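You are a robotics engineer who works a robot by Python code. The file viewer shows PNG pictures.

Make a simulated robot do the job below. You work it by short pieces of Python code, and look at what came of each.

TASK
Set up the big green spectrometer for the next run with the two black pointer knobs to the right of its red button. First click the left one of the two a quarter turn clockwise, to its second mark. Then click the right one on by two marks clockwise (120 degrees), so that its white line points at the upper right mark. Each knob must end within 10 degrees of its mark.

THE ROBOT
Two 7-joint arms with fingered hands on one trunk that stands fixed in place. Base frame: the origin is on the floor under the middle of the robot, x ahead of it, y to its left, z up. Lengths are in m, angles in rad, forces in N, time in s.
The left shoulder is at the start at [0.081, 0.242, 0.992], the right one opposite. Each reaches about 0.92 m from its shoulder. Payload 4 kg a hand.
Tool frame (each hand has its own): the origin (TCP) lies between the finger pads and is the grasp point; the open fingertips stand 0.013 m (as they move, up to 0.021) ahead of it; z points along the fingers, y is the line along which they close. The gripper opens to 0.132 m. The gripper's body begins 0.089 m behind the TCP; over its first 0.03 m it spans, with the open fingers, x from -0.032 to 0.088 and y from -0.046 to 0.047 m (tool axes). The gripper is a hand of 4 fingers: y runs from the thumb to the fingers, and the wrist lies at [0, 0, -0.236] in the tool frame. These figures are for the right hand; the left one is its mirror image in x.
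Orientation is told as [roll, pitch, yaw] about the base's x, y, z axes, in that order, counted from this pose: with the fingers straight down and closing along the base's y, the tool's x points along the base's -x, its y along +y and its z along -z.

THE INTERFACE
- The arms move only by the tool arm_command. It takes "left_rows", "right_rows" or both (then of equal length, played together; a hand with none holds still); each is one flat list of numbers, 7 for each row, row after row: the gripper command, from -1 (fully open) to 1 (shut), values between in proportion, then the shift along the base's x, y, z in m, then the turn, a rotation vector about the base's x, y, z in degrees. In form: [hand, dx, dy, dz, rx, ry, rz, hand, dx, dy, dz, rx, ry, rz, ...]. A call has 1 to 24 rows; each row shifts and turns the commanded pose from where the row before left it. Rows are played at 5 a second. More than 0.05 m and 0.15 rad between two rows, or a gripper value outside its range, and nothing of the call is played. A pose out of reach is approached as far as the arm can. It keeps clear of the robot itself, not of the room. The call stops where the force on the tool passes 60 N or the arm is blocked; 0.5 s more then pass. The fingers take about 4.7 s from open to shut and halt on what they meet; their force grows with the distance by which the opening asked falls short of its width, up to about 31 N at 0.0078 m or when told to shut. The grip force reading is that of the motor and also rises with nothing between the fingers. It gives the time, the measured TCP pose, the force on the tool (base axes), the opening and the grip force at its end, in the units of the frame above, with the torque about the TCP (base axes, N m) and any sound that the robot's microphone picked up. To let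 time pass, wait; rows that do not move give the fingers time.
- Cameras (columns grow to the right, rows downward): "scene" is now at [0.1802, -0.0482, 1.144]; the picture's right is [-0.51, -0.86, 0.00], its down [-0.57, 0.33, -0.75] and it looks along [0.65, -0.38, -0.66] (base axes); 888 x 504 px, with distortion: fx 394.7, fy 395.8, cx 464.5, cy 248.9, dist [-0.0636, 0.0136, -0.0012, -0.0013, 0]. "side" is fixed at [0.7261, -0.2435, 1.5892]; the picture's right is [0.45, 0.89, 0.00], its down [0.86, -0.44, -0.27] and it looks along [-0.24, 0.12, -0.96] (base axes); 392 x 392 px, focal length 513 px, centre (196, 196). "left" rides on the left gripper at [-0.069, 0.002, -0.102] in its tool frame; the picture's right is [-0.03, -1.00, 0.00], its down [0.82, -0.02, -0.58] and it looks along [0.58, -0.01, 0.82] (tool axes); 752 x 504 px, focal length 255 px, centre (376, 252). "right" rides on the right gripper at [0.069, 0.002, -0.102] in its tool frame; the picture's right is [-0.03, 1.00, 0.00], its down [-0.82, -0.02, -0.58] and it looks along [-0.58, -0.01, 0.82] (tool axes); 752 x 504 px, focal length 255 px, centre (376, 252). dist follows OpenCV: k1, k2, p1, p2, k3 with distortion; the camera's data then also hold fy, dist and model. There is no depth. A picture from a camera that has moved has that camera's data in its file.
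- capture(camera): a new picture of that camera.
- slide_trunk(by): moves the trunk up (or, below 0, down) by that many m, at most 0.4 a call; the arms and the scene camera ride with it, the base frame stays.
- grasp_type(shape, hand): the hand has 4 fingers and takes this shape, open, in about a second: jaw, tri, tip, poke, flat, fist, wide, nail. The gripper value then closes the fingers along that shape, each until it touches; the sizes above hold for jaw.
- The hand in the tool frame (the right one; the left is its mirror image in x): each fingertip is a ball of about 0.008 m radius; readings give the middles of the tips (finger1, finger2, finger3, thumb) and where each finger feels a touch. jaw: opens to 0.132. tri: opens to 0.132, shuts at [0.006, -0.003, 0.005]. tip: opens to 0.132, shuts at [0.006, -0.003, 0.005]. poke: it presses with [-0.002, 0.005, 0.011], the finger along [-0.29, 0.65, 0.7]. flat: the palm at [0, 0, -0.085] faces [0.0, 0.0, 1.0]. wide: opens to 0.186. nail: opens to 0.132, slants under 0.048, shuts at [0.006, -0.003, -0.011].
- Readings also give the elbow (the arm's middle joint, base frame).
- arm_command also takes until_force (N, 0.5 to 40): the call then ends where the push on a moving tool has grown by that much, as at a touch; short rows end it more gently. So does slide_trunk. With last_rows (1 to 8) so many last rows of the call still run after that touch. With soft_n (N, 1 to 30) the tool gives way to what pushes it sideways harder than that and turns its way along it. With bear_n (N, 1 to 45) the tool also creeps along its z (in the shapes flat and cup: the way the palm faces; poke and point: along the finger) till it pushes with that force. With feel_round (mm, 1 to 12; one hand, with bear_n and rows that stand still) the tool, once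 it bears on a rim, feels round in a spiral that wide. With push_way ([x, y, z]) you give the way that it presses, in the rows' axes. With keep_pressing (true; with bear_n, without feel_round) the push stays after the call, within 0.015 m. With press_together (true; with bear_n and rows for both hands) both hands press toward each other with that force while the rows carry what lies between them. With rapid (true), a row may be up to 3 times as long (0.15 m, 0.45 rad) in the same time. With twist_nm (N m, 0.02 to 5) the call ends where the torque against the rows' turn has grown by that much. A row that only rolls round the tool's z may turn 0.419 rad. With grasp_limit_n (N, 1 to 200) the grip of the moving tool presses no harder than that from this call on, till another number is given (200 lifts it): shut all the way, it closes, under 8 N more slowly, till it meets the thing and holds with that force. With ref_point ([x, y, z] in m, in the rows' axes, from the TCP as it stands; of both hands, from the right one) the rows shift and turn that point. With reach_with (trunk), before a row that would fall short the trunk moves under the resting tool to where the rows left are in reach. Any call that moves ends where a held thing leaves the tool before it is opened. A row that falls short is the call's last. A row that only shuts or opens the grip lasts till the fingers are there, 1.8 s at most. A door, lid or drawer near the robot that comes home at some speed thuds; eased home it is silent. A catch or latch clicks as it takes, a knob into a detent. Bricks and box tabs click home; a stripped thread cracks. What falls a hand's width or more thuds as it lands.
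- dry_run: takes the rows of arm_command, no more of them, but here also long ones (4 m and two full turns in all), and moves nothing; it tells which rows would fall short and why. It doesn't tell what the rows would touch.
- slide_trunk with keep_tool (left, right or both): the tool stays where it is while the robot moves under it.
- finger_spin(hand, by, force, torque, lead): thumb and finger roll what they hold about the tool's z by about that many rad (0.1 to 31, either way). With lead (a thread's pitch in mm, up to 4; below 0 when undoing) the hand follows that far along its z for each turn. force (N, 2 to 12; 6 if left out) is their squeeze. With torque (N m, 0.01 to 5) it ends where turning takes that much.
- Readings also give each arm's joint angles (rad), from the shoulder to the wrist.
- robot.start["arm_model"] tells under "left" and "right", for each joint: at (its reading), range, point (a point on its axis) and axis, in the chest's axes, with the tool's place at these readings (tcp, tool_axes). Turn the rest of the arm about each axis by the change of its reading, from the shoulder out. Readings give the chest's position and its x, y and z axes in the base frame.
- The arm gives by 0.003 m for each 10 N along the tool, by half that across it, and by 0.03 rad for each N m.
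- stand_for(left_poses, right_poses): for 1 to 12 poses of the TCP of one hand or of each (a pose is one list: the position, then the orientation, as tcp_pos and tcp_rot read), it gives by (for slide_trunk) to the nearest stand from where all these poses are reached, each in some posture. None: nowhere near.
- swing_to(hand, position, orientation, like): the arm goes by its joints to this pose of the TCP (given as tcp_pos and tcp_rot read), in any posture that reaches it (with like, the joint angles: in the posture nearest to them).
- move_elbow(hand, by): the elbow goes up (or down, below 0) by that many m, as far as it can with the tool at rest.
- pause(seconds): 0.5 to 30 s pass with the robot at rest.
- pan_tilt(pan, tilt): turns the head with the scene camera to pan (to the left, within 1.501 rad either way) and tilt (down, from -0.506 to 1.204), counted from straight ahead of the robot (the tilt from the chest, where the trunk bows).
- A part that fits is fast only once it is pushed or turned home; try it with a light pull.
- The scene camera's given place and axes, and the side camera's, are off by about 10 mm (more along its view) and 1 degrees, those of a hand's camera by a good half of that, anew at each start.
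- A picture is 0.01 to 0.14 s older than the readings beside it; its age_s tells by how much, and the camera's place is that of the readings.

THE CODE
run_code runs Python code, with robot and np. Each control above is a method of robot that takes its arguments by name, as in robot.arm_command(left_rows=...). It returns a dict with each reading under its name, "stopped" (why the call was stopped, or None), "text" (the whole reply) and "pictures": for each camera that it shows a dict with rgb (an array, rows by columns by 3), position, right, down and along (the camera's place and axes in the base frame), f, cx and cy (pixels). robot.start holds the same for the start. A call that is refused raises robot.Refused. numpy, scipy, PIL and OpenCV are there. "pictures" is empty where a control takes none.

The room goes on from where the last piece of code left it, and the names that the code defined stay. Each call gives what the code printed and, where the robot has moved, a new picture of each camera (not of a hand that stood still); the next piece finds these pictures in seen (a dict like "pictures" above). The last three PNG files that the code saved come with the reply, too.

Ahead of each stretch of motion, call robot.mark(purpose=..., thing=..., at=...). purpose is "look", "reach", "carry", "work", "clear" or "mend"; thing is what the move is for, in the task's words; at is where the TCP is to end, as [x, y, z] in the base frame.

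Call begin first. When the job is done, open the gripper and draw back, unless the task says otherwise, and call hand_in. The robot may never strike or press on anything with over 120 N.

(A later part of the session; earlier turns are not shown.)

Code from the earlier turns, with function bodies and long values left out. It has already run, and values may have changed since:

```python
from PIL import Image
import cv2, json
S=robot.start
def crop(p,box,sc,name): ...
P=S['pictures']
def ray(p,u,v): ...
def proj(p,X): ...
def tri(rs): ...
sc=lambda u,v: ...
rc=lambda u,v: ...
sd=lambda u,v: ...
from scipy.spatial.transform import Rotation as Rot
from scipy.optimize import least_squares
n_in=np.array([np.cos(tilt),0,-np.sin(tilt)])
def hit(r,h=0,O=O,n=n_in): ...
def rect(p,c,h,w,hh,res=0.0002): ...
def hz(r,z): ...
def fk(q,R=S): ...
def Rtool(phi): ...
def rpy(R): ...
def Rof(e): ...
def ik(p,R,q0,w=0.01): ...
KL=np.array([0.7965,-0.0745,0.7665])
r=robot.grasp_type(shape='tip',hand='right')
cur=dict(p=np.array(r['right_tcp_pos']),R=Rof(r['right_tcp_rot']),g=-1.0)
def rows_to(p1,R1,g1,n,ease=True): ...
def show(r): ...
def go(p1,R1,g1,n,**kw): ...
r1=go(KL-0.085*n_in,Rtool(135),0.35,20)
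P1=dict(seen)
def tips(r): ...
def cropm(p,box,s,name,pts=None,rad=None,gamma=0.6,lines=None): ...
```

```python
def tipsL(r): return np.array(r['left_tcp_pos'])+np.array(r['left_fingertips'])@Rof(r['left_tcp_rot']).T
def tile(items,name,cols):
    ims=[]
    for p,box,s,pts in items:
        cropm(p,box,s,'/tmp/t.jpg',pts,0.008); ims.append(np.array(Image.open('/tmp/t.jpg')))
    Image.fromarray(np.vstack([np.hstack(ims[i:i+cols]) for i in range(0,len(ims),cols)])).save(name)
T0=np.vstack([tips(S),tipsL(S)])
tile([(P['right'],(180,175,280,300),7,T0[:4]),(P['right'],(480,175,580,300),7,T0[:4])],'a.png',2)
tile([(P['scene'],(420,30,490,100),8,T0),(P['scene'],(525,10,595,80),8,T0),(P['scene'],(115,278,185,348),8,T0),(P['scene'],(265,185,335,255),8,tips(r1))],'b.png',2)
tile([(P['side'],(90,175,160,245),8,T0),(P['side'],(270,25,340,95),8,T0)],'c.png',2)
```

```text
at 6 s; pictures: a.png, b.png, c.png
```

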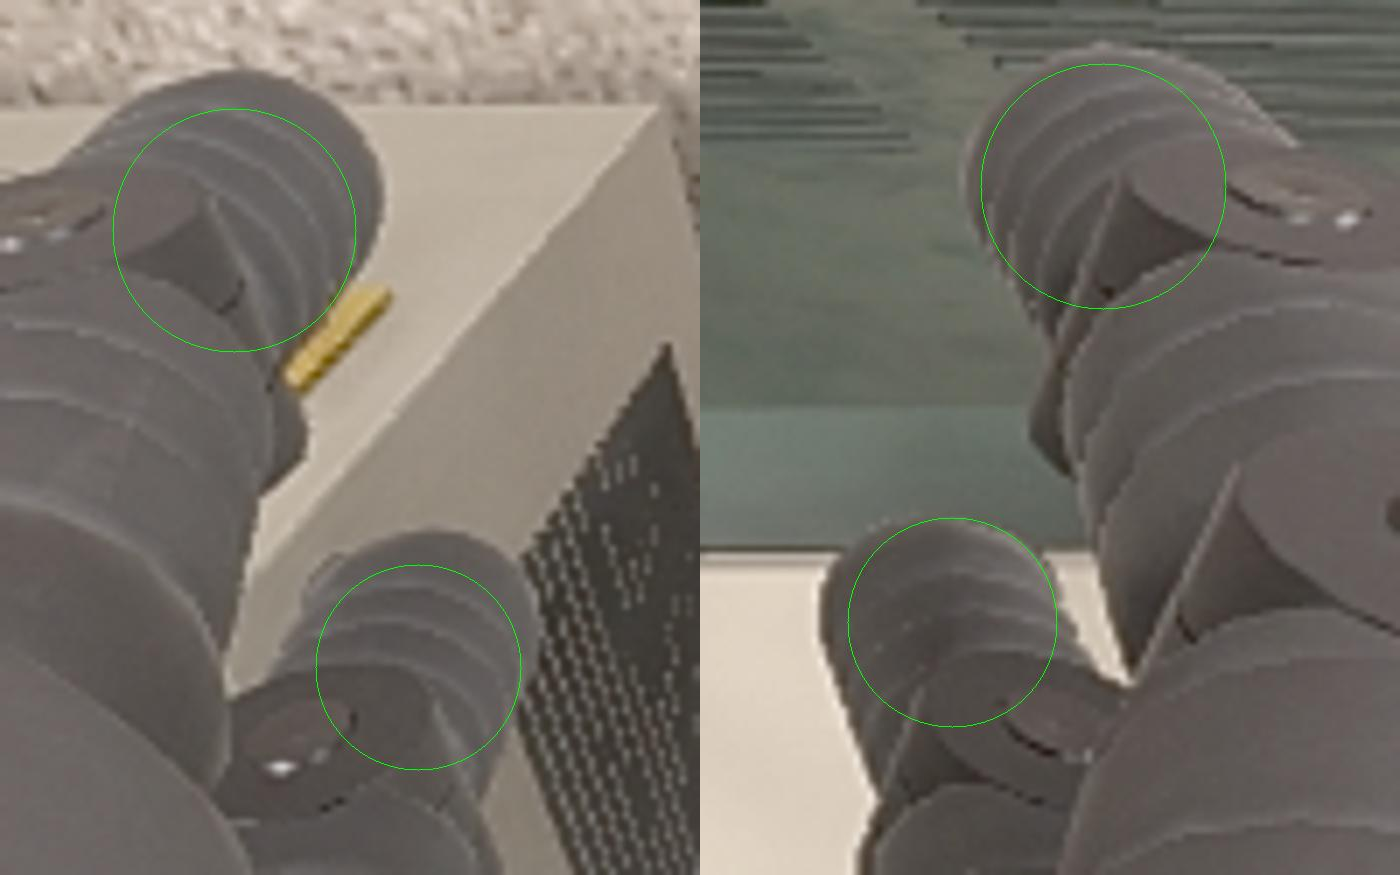

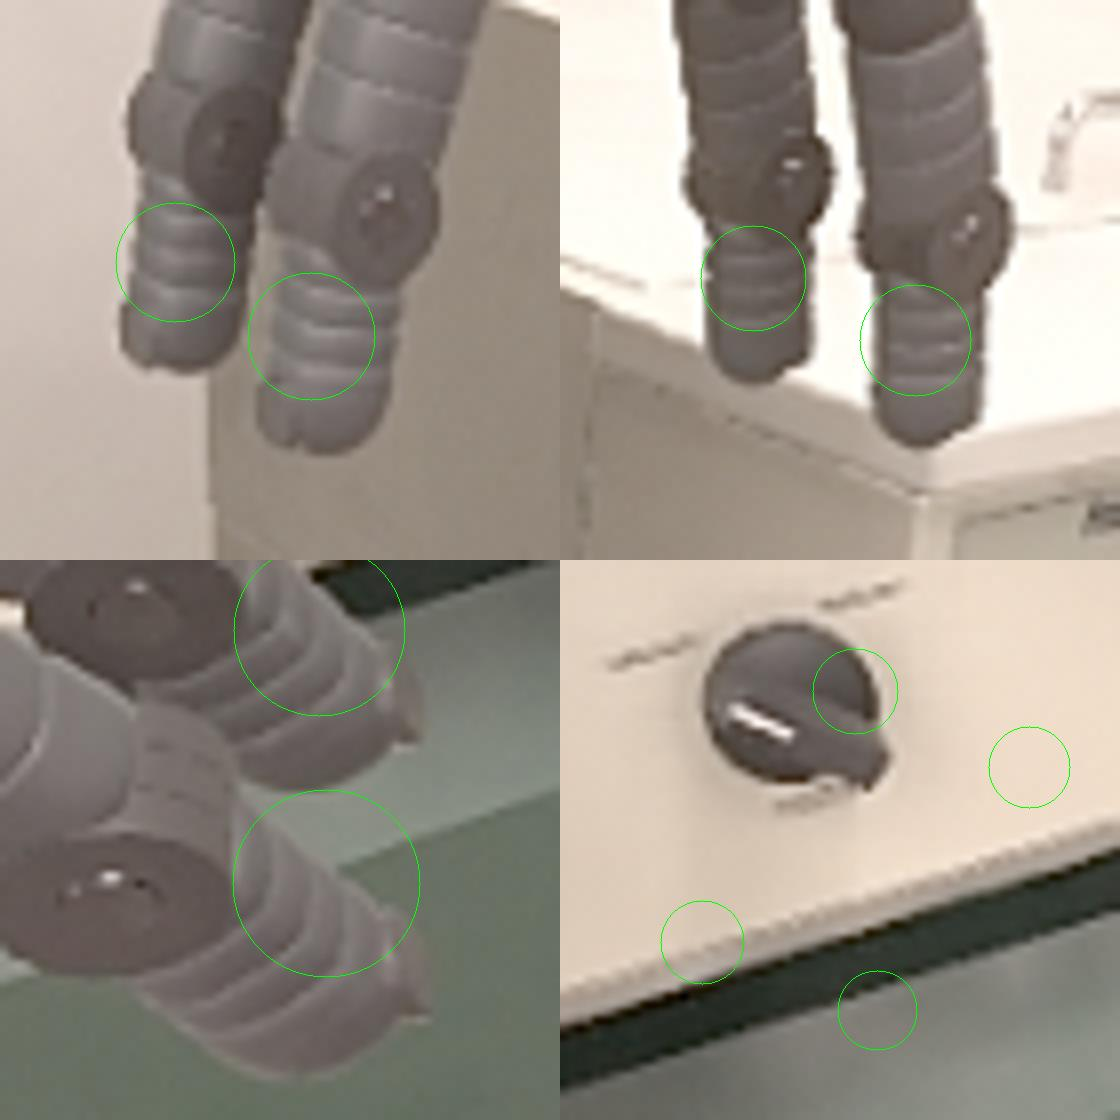

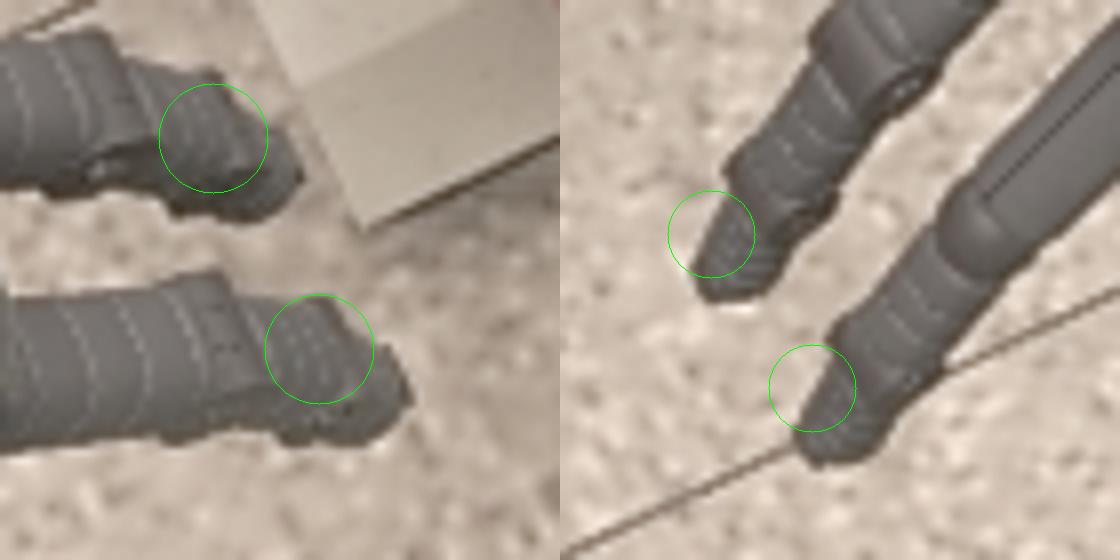

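```python
def U(x0,y0,s): return lambda u,v:np.array([x0+u/s,y0+v/s])
cams={'sc':(P['scene'],'sc'),'sd':(P['side'],'sd'),'h0':(P['right'],'h'),'h1':(P1['right'],'h')}
obs=[] # cam, fn(params)->X, uv, sigma
def tipfn(r,side,i,sl):
    R=Rof(r[side+'_tcp_rot']);t=np.array(r[side+'_fingertips'][i]);p=np.array(r[side+'_tcp_pos'])
    sg=-np.sign(t[1]); d=np.array([0,sg*np.sin(sl),np.cos(sl)]); d2=np.array([0,sg*np.cos(sl),-np.sin(sl)])
    return lambda m:p+R@(t+m['e']*d+m['e2']*d2)
a=U(280,150,7)
for i,uv in enumerate([(1106,349),(1046,792),(305,798),(225,358)]): obs.append(('h1',tipfn(r1,'right',i,0.45),a(*uv),1.2))
for i,uv in [(0,U(480,175,7)(410,175)),(1,U(480,175,7)(238,620)),(2,U(180,175,7)(425,632)),(3,U(180,175,7)(240,198))]: obs.append(('h0',tipfn(S,'right',i,0.0),uv,1.5))
b=U(220,250,9)
for i,uv in [(3,(505,415)),(2,(675,350)),(1,(825,235))]: obs.append(('sd',tipfn(r1,'right',i,0.45),b(*uv),0.7))
for i,uv in [(1,U(90,175,8)(245,170)),(0,U(90,175,8)(353,392))]: obs.append(('sd',tipfn(S,'right',i,0),uv,0.8))
for i,uv in [(2,U(270,25,8)(178,260)),(3,U(270,25,8)(280,424))]: obs.append(('sd',tipfn(S,'left',i,0),uv,0.8))
for i,uv in [(1,U(420,30,8)(182,316)),(0,U(420,30,8)(323,393)),(2,U(525,10,8)(198,332)),(3,U(525,10,8)(367,392))]: obs.append(('sc',tipfn(S,'right',i,0),uv,0.8))
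for i,uv in [(3,U(115,278,8)(318,145)),(2,U(115,278,8)(320,420))]: obs.append(('sc',tipfn(S,'left',i,0),uv,1.5))
def frame(m):
    R=Rot.from_euler('yz',[m['tilt'],m['yaw']]).as_matrix()
    return R[:,0],-R[:,1],R[:,2]
def pan(m,x,y,h=0):
    n,r_,u=frame(m); return np.array([m['x'],m['y'],m['z']])+x*r_+y*u-h*n
def kp(k,ang,l,w=lambda m:0,h=lambda m:m['H']):
    def f(m):
        t=np.radians(ang if not isinstance(ang,str) else m[ang]); L=l(m);W=w(m)
        return pan(m,k*m['sp']+L*np.sin(t)+W*np.cos(t),L*np.cos(t)-W*np.sin(t),h(m))
    return f
wi=lambda m:m['wi'];wo=lambda m:m['wo'];tl=lambda m:-m['L'];hd=lambda m:m['L'];wp=lambda m:m['W'];wm=lambda m:-m['W']
c_=U(110,0,7);s_=U(250,140,7);h_=U(390,235,7)
obs+=[('h1',kp(0,-45,wi),a(546,426),.4),('h1',kp(0,-45,wo),a(550,536),.4),('h1',kp(0,-45,tl),a(538,212),.6),
('h1',kp(1,-90,wi),c_(458,337),.5),('h1',kp(1,-90,wo),c_(640,492),.5),('h1',kp(1,-90,tl,wp),c_(118,112),1.5),('h1',kp(1,-90,hd,wp),c_(628,548),1.2),('h1',kp(1,-90,hd,wm),c_(690,440),1.5),
('sc',kp(0,-45,wi),s_(308,468),.5),('sc',kp(0,-45,wo),s_(255,447),.5),('sc',kp(1,-90,wi),s_(806,336),.5),('sc',kp(1,-90,wo),s_(757,348),.5),('sc',kp(0,-45,tl),s_(385,503),.7),('sc',kp(1,-90,tl),s_(885,312),.7),
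('sd',kp(0,-45,tl,wp),b(708,622),.6),('sd',kp(0,-45,hd,wp),b(852,562),.8),('sd',kp(1,-90,tl,wp),b(82,963),.6),('sd',kp(1,-90,hd,wp),b(252,872),.6),
('sd',kp(1,-90,lambda m:-m['Rs'],h=lambda m:0),b(143,1090),.8),('sd',kp(1,-90,lambda m:m['Rs'],h=lambda m:0),b(316,1000),.8),
('h0',kp(1,-90,tl,wp),h_(358,234),.5),('h0',kp(1,-90,hd,wp),h_(502,234),.5),
('h1',kp(0,-45,lambda m:-m['Rs'],h=lambda m:0),a(550,130),1.0)]
m0=dict(x=.7965,y=-.0745,z=.7665,tilt=np.radians(7),yaw=0,sp=.122,H=.022,L=.0165,W=.005,wi=.003,wo=.016,Rs=.017,e=0.001,e2=0.)
def lab(name,x,y,ol):
    m0[name+'x']=x;m0[name+'y']=y
    for c,uv,sg in ol: obs.append((c,lambda m:pan(m,m[name+'x'],m[name+'y']),np.array(uv),sg))
lab('he',.02,.02,[('h1',a(308,267),.8),('sc',s_(368,347),.5)])
lab('ox',.092,0,[('h1',c_(957,618),.8),('sc',s_(675,328),.5),('h0',h_(538,284),.5)])
lab('tr',.107,.02,[('h1',c_(685,685),1),('sc',s_(713,236),.5),('h0',h_(500,344),.5)])
lab('me',.137,.02,[('h1',c_(332,388),1.5),('sc',s_(826,206),.5),('h0',h_(380,345),.5)])
lab('c1',.2,-.05,[('sc',s_(1110,385),.7),('h0',h_(90,150),.7)])
lab('c2',.2,.07,[('sc',(399,130),1),('h0',h_(130,530),.7)])
pri={}
for c,sp_,sr in (('sc',.008,.014),('sd',.008,.014),('h',.004,.008)):
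    for i in range(6): m0[c+str(i)+'_']=0.; pri[c+str(i)+'_']=sp_ if i<3 else sr
pri['e']=.003;pri['e2']=.001
def camfix(p,c,m):
    B=np.stack([p['right'],p['down'],p['along']],1); d=np.array([m[c+str(i)+'_'] for i in range(6)])
    B2=B@Rot.from_rotvec(d[3:]).as_matrix(); q=dict(p); q.update(position=p['position']+B@d[:3],right=B2[:,0],down=B2[:,1],along=B2[:,2]); return q
def solve():
    ks=list(m0)
    def f(x):
        m=dict(zip(ks,x)); C={k:camfix(p,c,m) for k,(p,c) in cams.items()}
        return np.concatenate([(proj(C[c],fn(m))[0]-uv)/sg for c,fn,uv,sg in obs]+[[m[k]/s for k,s in pri.items()]])
    r=least_squares(f,[m0[k] for k in ks],x_scale='jac',loss='soft_l1'); sd_=np.sqrt(np.diag(np.linalg.inv(r.jac.T@r.jac)))
    print({k:(round(float(v),4),round(float(s),4)) for k,v,s in zip(ks,r.x,sd_)})
    print([(o[0],r.fun[2*i:2*i+2].round(1).tolist()) for i,o in enumerate(obs)])
    return dict(zip(ks,r.x))
m=solve()
R1=Rof(r1['right_tcp_rot']); print('knob base in tool',R1.T@(pan(m,0,0)-r1['right_tcp_pos']),'axis',R1.T@frame(m)[0])
```

```text
{'x': (0.7888, 0.0012), 'y': (-0.0811, 0.0005), 'z': (0.7809, 0.0008), 'tilt': (0.1054, 0.0222), 'yaw': (-0.0033, 0.0063), 'sp': (0.1199, 0.0005), 'H': (0.0235, 0.0006), 'L': (0.0165, 0.0003), 'W': (0.0042, 0.0004), 'wi': (0.0038, 0.0003), 'wo': (0.0161, 0.0003), 'Rs': (0.0166, 0.0006), 'e': (0.0015, 0.0008), 'e2': (-0.0007, 0.0004), 'hex': (0.0202, 0.0006), 'hey': (0.016, 0.0008), 'oxx': (0.0903, 0.0006), 'oxy': (-0.0009, 0.0007), 'trx': (0.1045, 0.0006), 'try': (0.0196, 0.0008), 'mex': (0.1333, 0.0007), 'mey': (0.0196, 0.0008), 'c1x': (0.1996, 0.0014), 'c1y': (-0.0509, 0.002), 'c2x': (0.1992, 0.0012), 'c2y': (0.0741, 0.0013), 'sc0_': (-0.0077, 0.0015), 'sc1_': (-0.0024, 0.0022), 'sc2_': (0.0046, 0.0013), 'sc3_': (0.0107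, 0.0039), 'sc4_': (0.0131, 0.003), 'sc5_': (0.004, 0.0024), 'sd0_': (0.002, 0.0065), 'sd1_': (-0.0019, 0.0066), 'sd2_': (-0.0005, 0.0029), 'sd3_': (0.0049, 0.0081), 'sd4_': (-0.0117, 0.0085), 'sd5_': (0.0042, 0.0033), 'h0_': (-0.0008, 0.0006), 'h1_': (0.0021, 0.0011), 'h2_': (-0.0003, 0.0007), 'h3_': (-0.0017, 0.0048), 'h4_': (0.0012, 0.003), 'h5_': (-0.0161, 0.0036)}
[('h1', [-0.5, 1.5]), ('h1', [-0.3, 0.6]), ('h1', [-0.5, 0.5]), ('h1', [-1.1, 1.0]), ('h0', [0.4, -1.4]), ('h0', [1.8, -2.4]), ('h0', [0.1, -2.2]), ('h0', [1.2, -2.9]), ('sd', [0.3, -0.4]), ('sd', [-0.0, -0.8]), ('sd', [-0.2, 0.4]), ('sd', [18.1, 33.4]), ('sd', [-15.4, -34.0]), ('sd', [0.1, 1.1]), ('sd', [0.1, -0.6]), ('sc', [-0.1, 0.0]), ('sc', [-0.3, -0.3]), ('sc', [0.4, -0.2]), ('sc', [-0.2, 0.3]), ('sc', [-0.5, 0.9]), ('sc', [0.3, -0.1]), ('h1', [0.2, -0.9]), ('h1', [1.1, 0.1]), ('h1', [-0.9, 0.6]), ('h1', [0.8, -0.3]), ('h1', [0.1, -0.2]), ('h1', [-1.0, 0.1]), ('h1', [-0.8, -0.0]), ('h1', [-1.8, 0.3]), ('sc', [-0.5, -0.3]), ('sc', [0.2, -0.7]), ('sc', [-0.1, -0.8]), ('sc', [0.1, -0.3]), ('sc', [0.5, 0.0]), ('sc', [-0.1, -0.3]), ('sd', [-1.2, -0.3]), ('sd', [0.5, 0.2]), ('sd', [-0.4, 0.3]), ('sd', [0.6, -0.1]), ('sd', [-0.2, 0.4]), ('sd', [0.2, -0.2]), ('h0', [3.5, -0.4]), ('h0', [1.5, -0.5]), ('h1', [-0.4, 0.4]), ('h1', [0.0, 0.3]), ('sc', [0.3, 0.1]), ('h1', [0.0, 0.6]), ('sc', [0.2, 0.6]), ('h0', [-1.2, -0.1]), ('h1', [0.2, 0.4]), ('sc', [0.2, 0.5]), ('h0', [-0.8, 0.4]), ('h1', [-0.2, 0.4]), ('sc', [0.0, 0.5]), ('h0', [-0.3, 0.0]), ('sc', [-0.6, 0.2]), ('h0', [-0.6, 0.2]), ('sc', [-0.4, 0.4]), ('h0', [-0.3, 0.3])]
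knob base in tool [-0.00509819 -0.01245967  0.0763973 ] axis [-0.00774926 -0.01677728  0.99982922]
at 6 s; pictures: none, as the robot has not moved
```

```python
o11,o12=obs[11],obs[12]
obs[11]=(o11[0],o12[1],o11[2],o11[3]);obs[12]=(o12[0],o11[1],o12[2],o12[3])
for i in range(4,8): obs[i]=obs[i][:3]+(3.0,)
m=solve()
tilt=np.radians(6.3)
n_in=np.array([np.cos(tilt),0,-np.sin(tilt)]); up=np.array([np.sin(tilt),0,np.cos(tilt)])
KL=pan(m,0,0);print(KL)
robot.mark(purpose="reach",thing="left black pointer knob",at=list(KL-0.022*n_in))
r2=go(KL-0.046*n_in,Rtool(135),0.58,7)
```

```text
{'x': (0.7886, 0.0012), 'y': (-0.0809, 0.0005), 'z': (0.7811, 0.0007), 'tilt': (0.108, 0.0221), 'yaw': (-0.0037, 0.0062), 'sp': (0.1197, 0.0005), 'H': (0.0235, 0.0006), 'L': (0.0165, 0.0003), 'W': (0.0042, 0.0004), 'wi': (0.0038, 0.0003), 'wo': (0.0161, 0.0003), 'Rs': (0.0166, 0.0006), 'e': (0.0014, 0.0007), 'e2': (-0.0005, 0.0003), 'hex': (0.0201, 0.0006), 'hey': (0.016, 0.0008), 'oxx': (0.0903, 0.0006), 'oxy': (-0.0009, 0.0007), 'trx': (0.1044, 0.0006), 'try': (0.0196, 0.0008), 'mex': (0.1332, 0.0007), 'mey': (0.0196, 0.0008), 'c1x': (0.1994, 0.0014), 'c1y': (-0.0507, 0.002), 'c2x': (0.1992, 0.0011), 'c2y': (0.074, 0.0013), 'sc0_': (-0.0075, 0.0015), 'sc1_': (-0.0024, 0.0021), 'sc2_': (0.0045, 0.0013), 'sc3_': (0.0108, 0.0037), 'sc4_': (0.0125, 0.003), 'sc5_': (0.0042, 0.0024), 'sd0_': (0.0037, 0.0042), 'sd1_': (-0.003, 0.0037), 'sd2_': (0.0011, 0.0028), 'sd3_': (0.0035, 0.0053), 'sd4_': (-0.0134, 0.006), 'sd5_': (0.0046, 0.0027), 'h0_': (-0.0012, 0.0005), 'h1_': (0.0027, 0.001), 'h2_': (-0.0001, 0.0008), 'h3_': (-0.0004, 0.0046), 'h4_': (0.0026, 0.0028), 'h5_': (-0.0156, 0.0035)}
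[('h1', [-0.2, 0.7]), ('h1', [-0.1, 0.1]), ('h1', [-0.2, -0.0]), ('h1', [-0.7, 0.3]), ('h0', [0.3, -1.0]), ('h0', [1.0, -1.5]), ('h0', [0.1, -1.3]), ('h0', [0.7, -1.8]), ('sd', [0.2, -0.3]), ('sd', [-0.1, -0.7]), ('sd', [-0.2, 0.5]), ('sd', [0.3, 1.0]), ('sd', [0.1, -0.8]), ('sd', [0.1, 0.6]), ('sd', [0.1, -1.1]), ('sc', [0.0, 0.0]), ('sc', [-0.2, -0.3]), ('sc', [0.3, -0.2]), ('sc', [-0.3, 0.2]), ('sc', [-0.5, 0.9]), ('sc', [0.2, -0.1]), ('h1', [0.1, -0.8]), ('h1', [1.0, 0.1]), ('h1', [-0.8, 0.7]), ('h1', [0.8, -0.3]), ('h1', [0.1, -0.3]), ('h1', [-1.0, 0.1]), ('h1', [-0.8, -0.0]), ('h1', [-1.7, 0.3]), ('sc', [-0.5, -0.3]), ('sc', [0.3, -0.7]), ('sc', [-0.1, -0.8]), ('sc', [0.0, -0.3]), ('sc', [0.5, 0.0]), ('sc', [-0.1, -0.3]), ('sd', [-1.2, -0.3]), ('sd', [0.5, 0.3]), ('sd', [-0.5, 0.4]), ('sd', [0.6, -0.1]), ('sd', [-0.2, 0.5]), ('sd', [0.2, -0.1]), ('h0', [3.7, -0.4]), ('h0', [1.7, -0.5]), ('h1', [-0.4, 0.4]), ('h1', [0.0, 0.3]), ('sc', [0.4, 0.1]), ('h1', [0.0, 0.6]), ('sc', [0.2, 0.6]), ('h0', [-1.1, -0.1]), ('h1', [0.2, 0.4]), ('sc', [0.2, 0.5]), ('h0', [-0.7, 0.4]), ('h1', [-0.2, 0.3]), ('sc', [-0.0, 0.4]), ('h0', [-0.1, 0.1]), ('sc', [-0.5, 0.2]), ('h0', [-0.5, 0.2]), ('sc', [-0.3, 0.4]), ('h0', [-0.2, 0.3])]
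[ 0.78859141 -0.08092767  0.78113088]
t: 7.9
right_tcp_pos: [0.7432, -0.0815, 0.7878]
right_tcp_rot: [-1.414, -0.783, 1.461]
right_ft_force: [-0.8, 0.4, 0.5]
right_ft_torque: [0.02, -0.01, -0.02]
right_gripper_width: 0.0277
right_grasp_force: 0.0
right_shape: tip
right_fingertips: [[0.0183, 0.0208, 0.0053], [-0.0179, 0.0222, 0.0047], [-0.0174, -0.0215, 0.0049], [0.0179, -0.0217, 0.005]]
right_joint angles: [1.84, 0.382, -2.121, 1.737, -0.08, -1.337, -0.257]
right_elbow: [0.4202, -0.3524, 0.9855]
right joints allow a turn about the tool's z of: [4.887, -3.142]
trunk travel left (down, up): [-0.222, 0.533]
stopped None
at 8 s; pictures: scene, right, side
```

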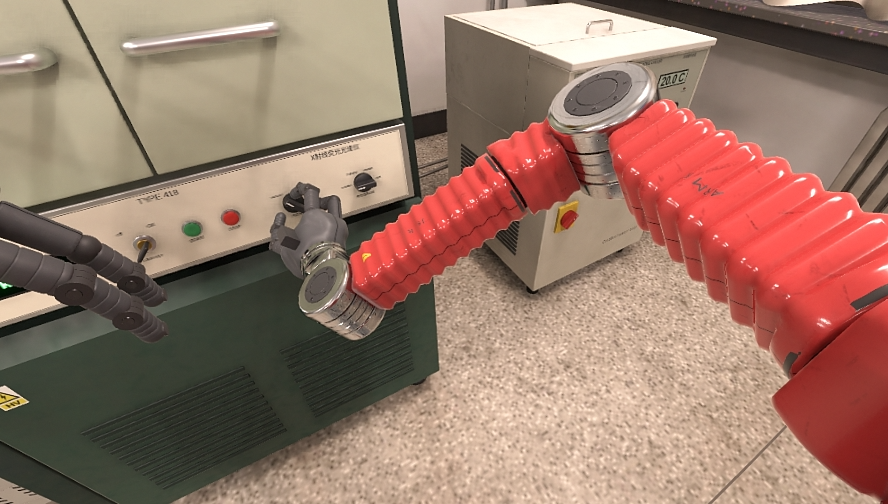

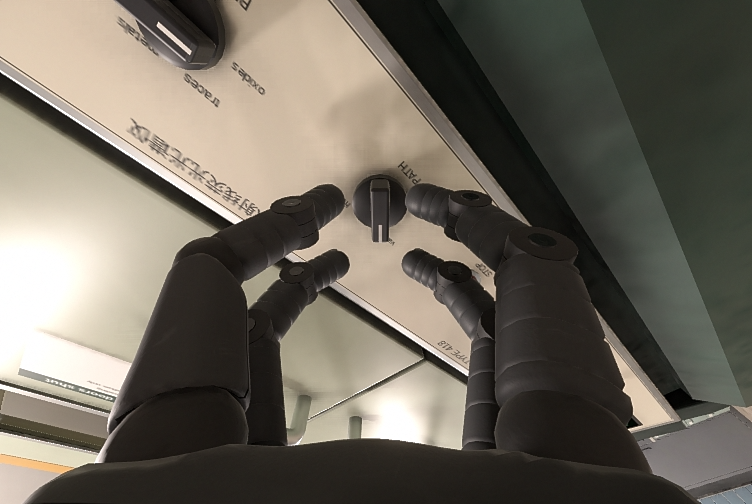

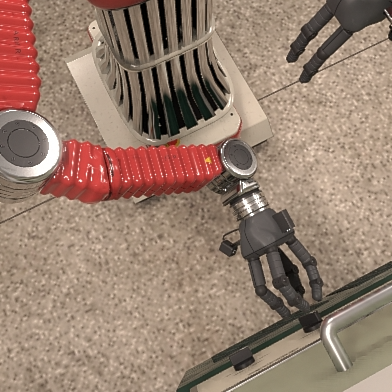

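```python
P2=dict(seen)
def knoblines(m,k,ang):
    L=[]
    for h in (m['H'],0.008):
        L.append([kp(k,ang,lambda m:a*m['L'],lambda m:b*0.005,lambda m:h)(m) for a,b in((1,1),(1,-1),(-1,-1),(-1,1),(1,1))])
    L.append([pan(m,k*m['sp']+m['Rs']*np.cos(t),m['Rs']*np.sin(t)) for t in np.linspace(0,2*np.pi,40)])
    L.append([kp(k,ang,wi)(m),kp(k,ang,wo)(m)])
    return L
KLs=knoblines(m,0,-45)+knoblines(m,1,-90)
edges=[[pan(m,x,y) for x in np.linspace(-.4,.1,20)] for y in (m['c1y'],m['c2y'])]
cropm(camfix(P2['right'],'h',m),(300,150,460,295),7,'a.png',tips(r2),0.008,lines=KLs)
cropm(camfix(P2['right'],'h',m),(120,0,280,120),7,'b.png',lines=KLs)
cropm(camfix(P2['side'],'sd',m),(240,270,340,350),11,'c.png',tips(r2),0.008,lines=KLs)
```

```text
at 8 s; pictures: a.png, b.png, c.png
```

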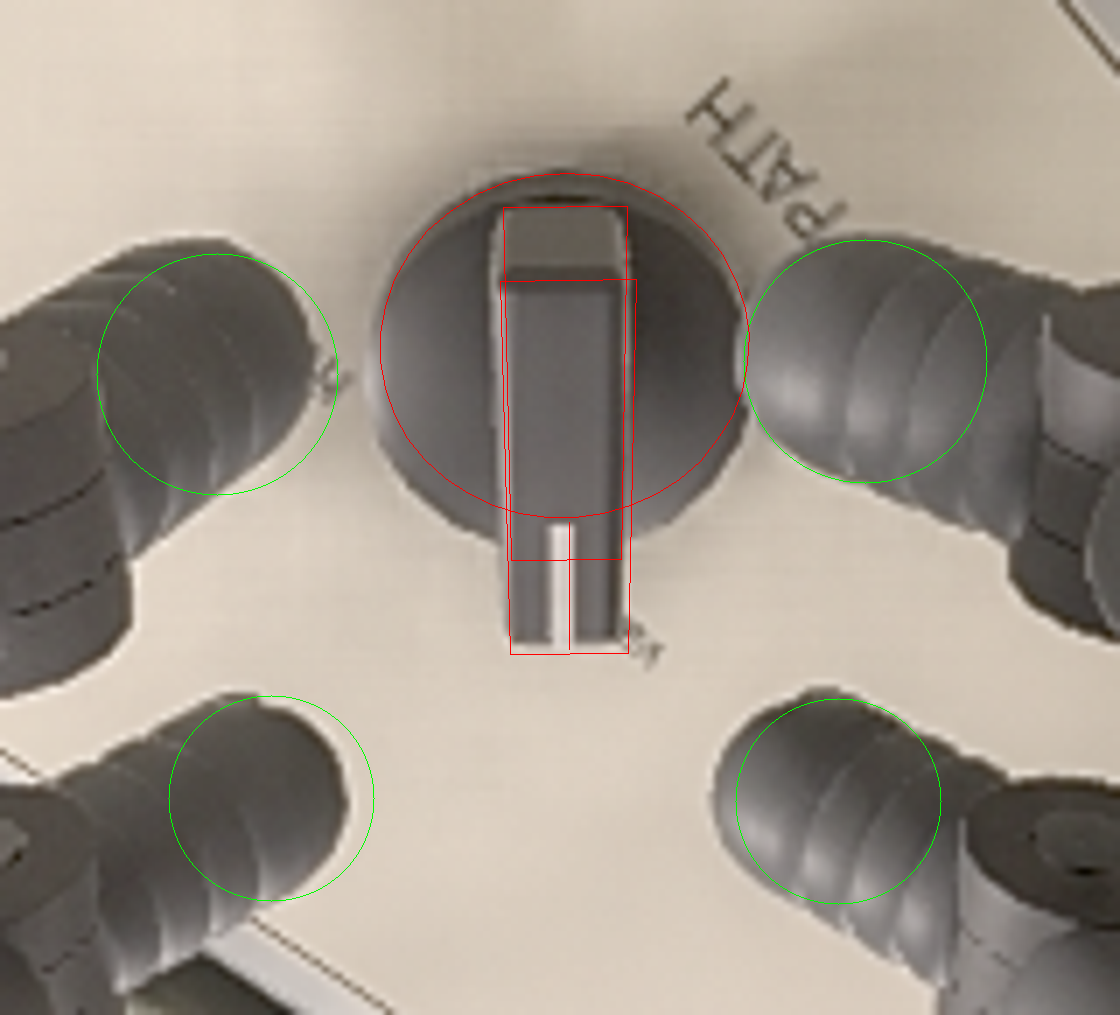

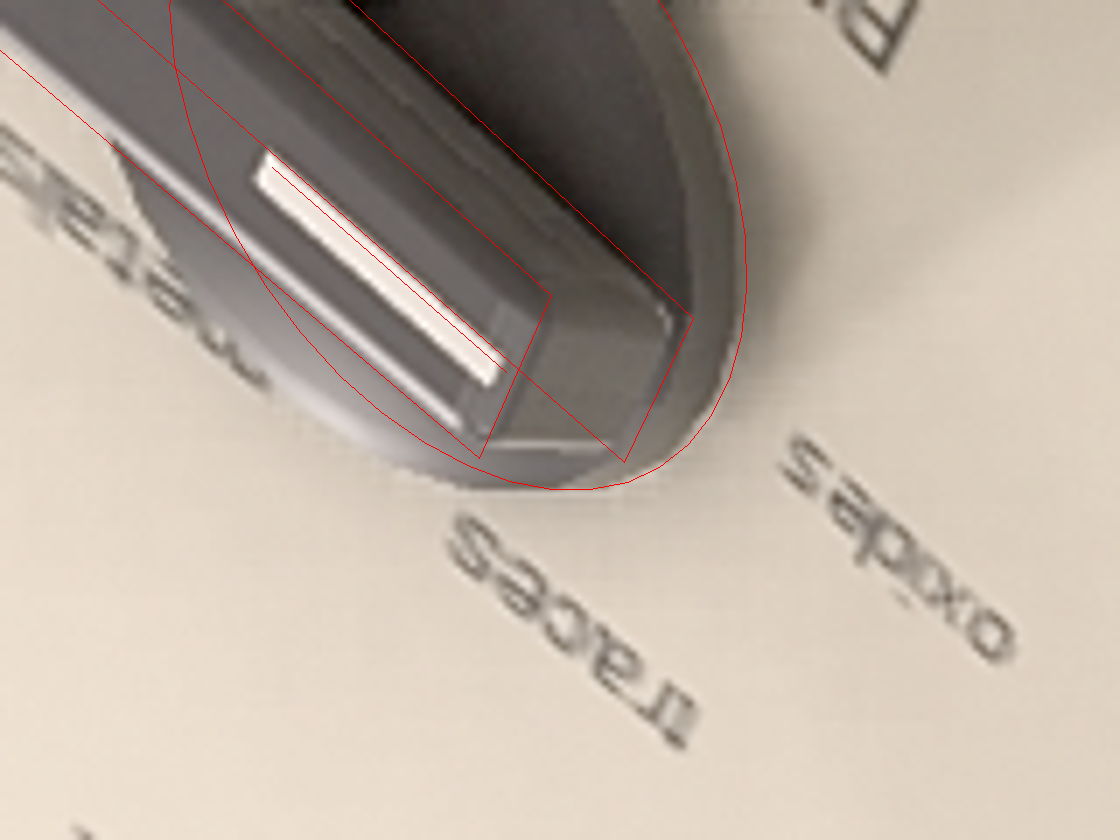

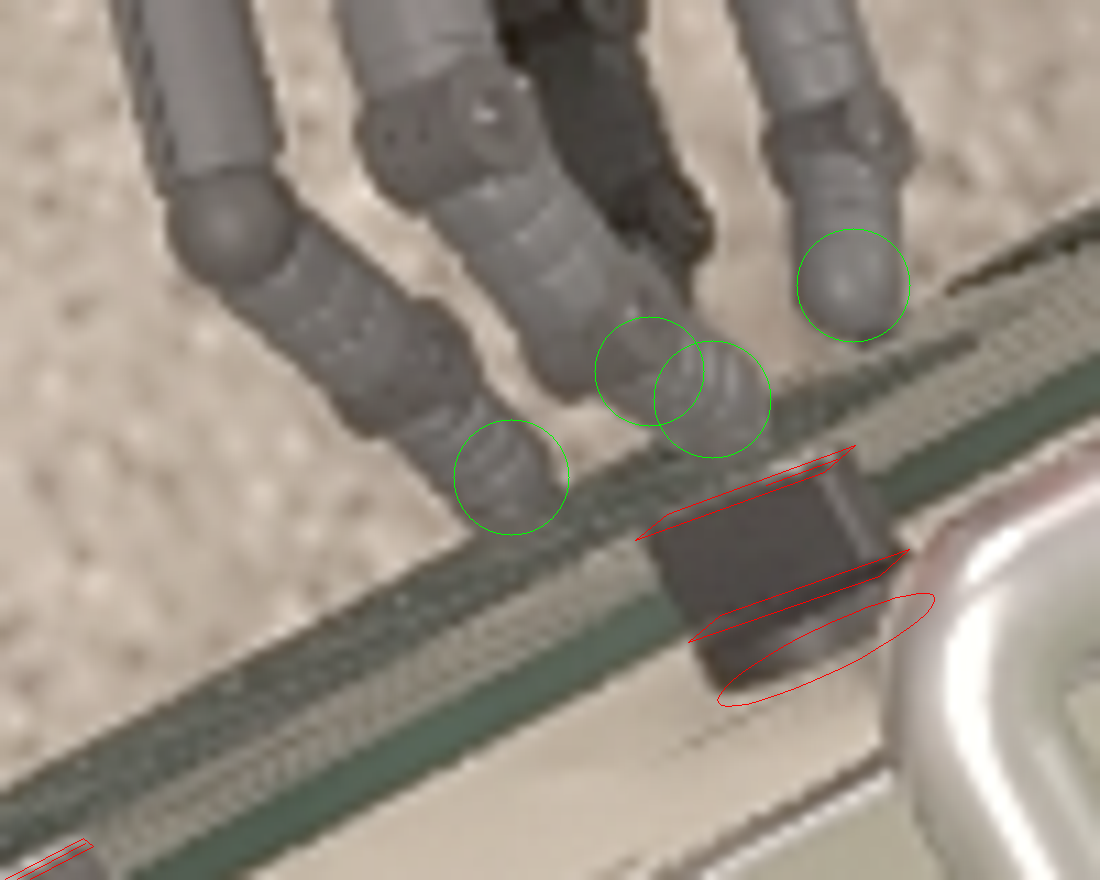

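```python
cams['h2']=(P2['right'],'h')
a2=U(300,150,7);c2=U(120,0,7)
obs+=[('h2',kp(0,-45,wi),a2(561,523),.5),('h2',kp(0,-45,wo),a2(563,648),.6),('h2',kp(0,-45,tl),a2(560,280),.6),
('h2',kp(1,-90,wi),c2(261,167),.7),('h2',kp(1,-90,wo),c2(496,373),.7),
('h2',lambda m:pan(m,m['oxx'],m['oxy']),c2(895,550),.9),('h2',lambda m:pan(m,m['trx'],m['try']),c2(572,630),1.0),
('h2',kp(0,-45,lambda m:-m['Rs'],h=lambda m:0),a2(560,168),1.0)]
for i,uv in enumerate([(855,355),(817,795),(246,797),(192,360)]): obs.append(('h2',tipfn(r2,'right',i,0.55),a2(*uv),1.3))
lab('pa',0,-.025,[('h1',a(722,122),.8),('h2',a2(765,160),.8)])
m=solve()
R2=Rof(r2['right_tcp_rot']); print('knob at h=.017 in tool',R2.T@(pan(m,0,0,.017)-r2['right_tcp_pos']),'axis',R2.T@frame(m)[0], np.degrees(m['tilt']))
edges=[[pan(m,x,y) for x in np.linspace(-.8,.15,20)] for y in (m['c1y'],m['c2y'])]
cropm(camfix(P2['right'],'h',m),(0,0,752,504),2,'a.png',lines=edges,gamma=1)
```

```text
{'x': (0.7881, 0.001), 'y': (-0.0809, 0.0005), 'z': (0.7809, 0.0006), 'tilt': (0.1123, 0.0182), 'yaw': (-0.0055, 0.0059), 'sp': (0.12, 0.0005), 'H': (0.0236, 0.0006), 'L': (0.0166, 0.0002), 'W': (0.0042, 0.0004), 'wi': (0.0038, 0.0003), 'wo': (0.0161, 0.0003), 'Rs': (0.0168, 0.0005), 'e': (0.0005, 0.0007), 'e2': (-0.0006, 0.0003), 'hex': (0.0202, 0.0005), 'hey': (0.0161, 0.0007), 'oxx': (0.0907, 0.0005), 'oxy': (-0.0007, 0.0006), 'trx': (0.1049, 0.0005), 'try': (0.0198, 0.0006), 'mex': (0.1337, 0.0007), 'mey': (0.0197, 0.0008), 'c1x': (0.2, 0.0012), 'c1y': (-0.0503, 0.0018), 'c2x': (0.1995, 0.0011), 'c2y': (0.0744, 0.0013), 'sc0_': (-0.0078, 0.0015), 'sc1_': (-0.0042, 0.002), 'sc2_': (0.0033, 0.0012), 'sc3_': (0.008, 0.0034), 'sc4_': (0.0141, 0.0027), 'sc5_': (0.0025, 0.0023), 'sd0_': (0.0042, 0.0042), 'sd1_': (-0.0021, 0.0036), 'sd2_': (0.0009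, 0.0028), 'sd3_': (0.0054, 0.005), 'sd4_': (-0.0143, 0.0059), 'sd5_': (0.0056, 0.0026), 'h0_': (0.0002, 0.0005), 'h1_': (0.0032, 0.0008), 'h2_': (-0.0008, 0.0007), 'h3_': (0.001, 0.0034), 'h4_': (-0.0021, 0.0023), 'h5_': (-0.0185, 0.0025), 'pax': (0.0001, 0.0005), 'pay': (-0.0246, 0.0005)}
[('h1', [-0.8, 1.2]), ('h1', [-0.5, 0.5]), ('h1', [-1.9, 0.1]), ('h1', [-2.8, 0.5]), ('h0', [-0.0, -0.8]), ('h0', [0.7, -1.2]), ('h0', [-0.3, -1.3]), ('h0', [0.3, -1.7]), ('sd', [0.1, -0.2]), ('sd', [-0.3, -0.7]), ('sd', [0.0, 0.2]), ('sd', [0.3, 1.1]), ('sd', [0.1, -0.7]), ('sd', [0.0, 0.6]), ('sd', [0.1, -1.1]), ('sc', [-0.1, -0.1]), ('sc', [-0.3, -0.2]), ('sc', [0.3, -0.2]), ('sc', [-0.3, 0.4]), ('sc', [-0.4, 0.8]), ('sc', [0.4, -0.2]), ('h1', [-0.7, -0.8]), ('h1', [0.2, 0.2]), ('h1', [-1.5, 0.8]), ('h1', [0.2, -0.3]), ('h1', [-0.5, -0.2]), ('h1', [-0.9, 0.2]), ('h1', [-0.9, 0.1]), ('h1', [-1.8, 0.4]), ('sc', [-0.8, -0.2]), ('sc', [-0.1, -0.7]), ('sc', [-0.0, -0.7]), ('sc', [0.1, -0.1]), ('sc', [0.3, 0.1]), ('sc', [-0.0, -0.2]), ('sd', [-1.0, -0.3]), ('sd', [0.8, 0.3]), ('sd', [-0.7, 0.4]), ('sd', [0.6, -0.1]), ('sd', [-0.4, 0.6]), ('sd', [0.3, -0.1]), ('h0', [4.2, -0.7]), ('h0', [2.4, -0.6]), ('h1', [-0.5, 0.2]), ('h1', [-0.1, 0.1]), ('sc', [0.1, 0.2]), ('h1', [-0.6, 0.6]), ('sc', [0.3, 0.4]), ('h0', [-0.6, 0.1]), ('h1', [-0.1, 0.2]), ('sc', [0.5, 0.4]), ('h0', [-0.4, 0.5]), ('h1', [-0.2, 0.3]), ('sc', [0.2, 0.4]), ('h0', [0.1, 0.0]), ('sc', [-0.3, 0.0]), ('h0', [-0.3, -0.0]), ('sc', [-0.3, 0.3]), ('h0', [-0.2, 0.2]), ('h2', [0.6, -0.4]), ('h2', [0.2, 0.3]), ('h2', [0.5, 0.1]), ('h2', [1.0, -0.1]), ('h2', [0.7, -0.3]), ('h2', [0.6, -0.1]), ('h2', [0.3, 0.1]), ('h2', [-0.0, 0.4]), ('h2', [-0.2, -0.0]), ('h2', [1.4, -0.3]), ('h2', [1.7, -1.1]), ('h2', [1.5, 0.7]), ('h1', [-0.2, 0.0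]), ('h2', [0.2, -0.0])]
knob at h=.017 in tool [0.00085705 0.00182105 0.02837631] axis [ 0.00569601 -0.00380239  0.99997655] 6.432686241227266
at 8 s; pictures: a.png
```

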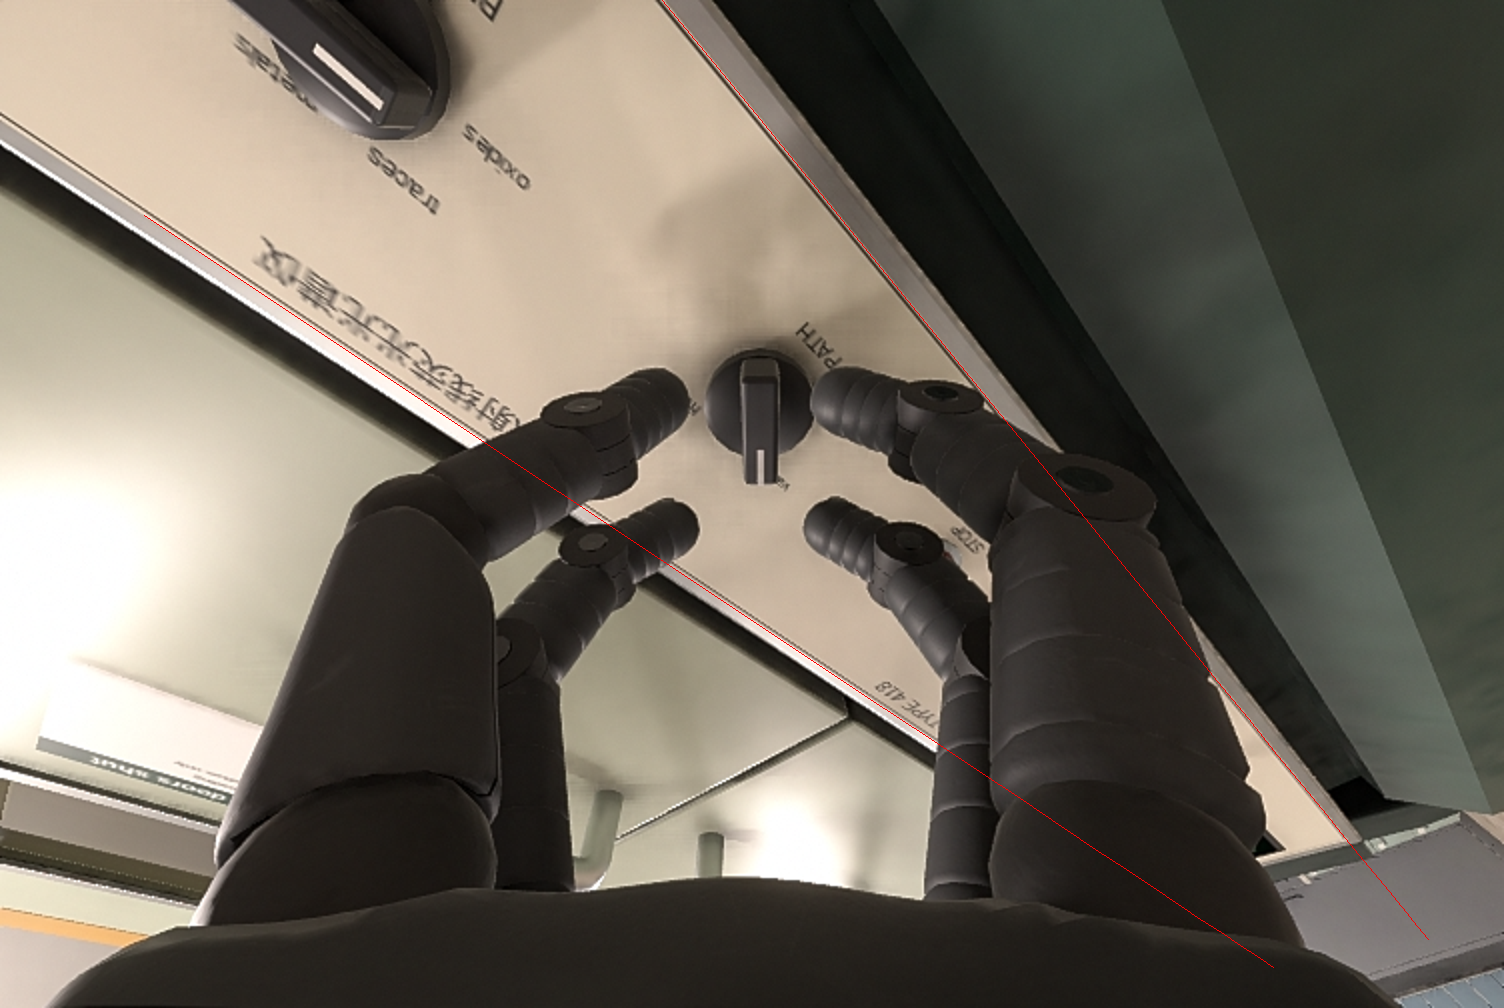

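```python
r3=go(cur['p']+R2@np.array([0.0008,0.0020,0.0235]),cur['R'],0.62,5,until_force=6)
P3=r3['pictures']
R3=Rof(r3['right_tcp_rot']); print('knob at h=.017 in tool',R3.T@(pan(m,0,0,.017)-r3['right_tcp_pos']))
KLs=knoblines(m,0,-45)
cropm(camfix(P3['right'],'h',m),(300,150,460,295),7,'a.png',tips(r3),0.008,lines=KLs)
if 'side' in P3: cropm(camfix(P3['side'],'sd',m),(260,280,350,350),11,'c.png',tips(r3),0.008,lines=KLs)
```

```text
t: 9.4
right_tcp_pos: [0.7671, -0.0816, 0.7823]
right_tcp_rot: [-1.414, -0.783, 1.461]
right_ft_force: [-0.2, -0.6, -0.6]
right_ft_torque: [0.01, 0.01, 0.01]
right_gripper_width: 0.026
right_grasp_force: 0.1
right_shape: tip
right_fingertips: [[0.0179, 0.0205, 0.0047], [-0.0181, 0.0213, 0.0048], [-0.0185, -0.0208, 0.0053], [0.0177, -0.0213, 0.0052]]
right_joint angles: [1.833, 0.354, -2.126, 1.641, -0.075, -1.269, -0.243]
right_elbow: [0.4237, -0.3407, 0.9855]
right joints allow a turn about the tool's z of: [4.887, -3.142]
trunk travel left (down, up): [-0.222, 0.533]
stopped None
knob at h=.017 in tool [-1.23689658e-03 -7.36472057e-05  4.01454677e-03]
Traceback (most recent call last):
  File "code12", line 6, in <module>
    cropm(camfix(P3['right'],'h',m),(300,150,460,295),7,'a.png',tips(r3),0.008,lines=KLs)
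                 ~~^^^^^^^^^
KeyError: 'right'
at 9 s; pictures: scene, right, side
```

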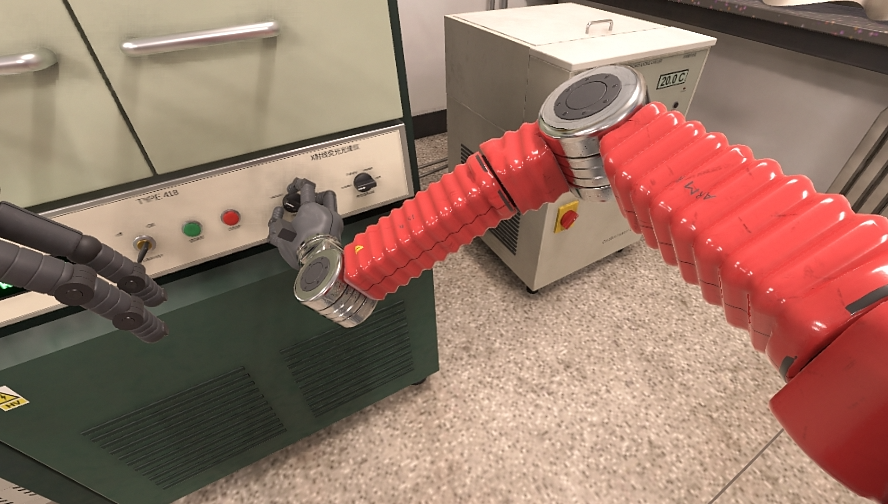

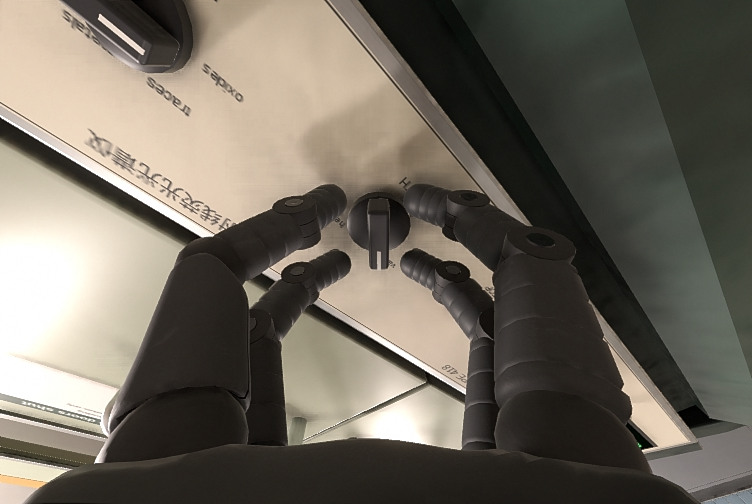

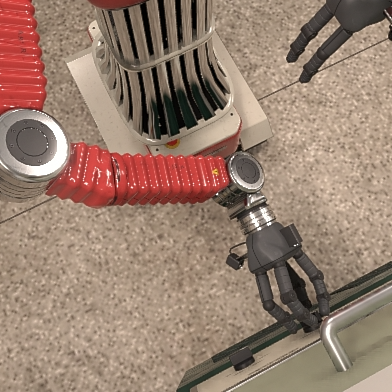

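```python
P3=dict(seen)
cropm(camfix(P3['right'],'h',m),(300,150,460,295),7,'a.png',tips(r3),0.008,lines=KLs)
cropm(camfix(P3['side'],'sd',m),(260,280,350,350),11,'c.png',tips(r3),0.008,lines=KLs)
print(cur['p'],r3['chest position'])
```

```text
[ 0.76600493 -0.08004239  0.78161308] [0.0632, 0.0003, 0.995]
at 9 s; pictures: a.png, c.png
```

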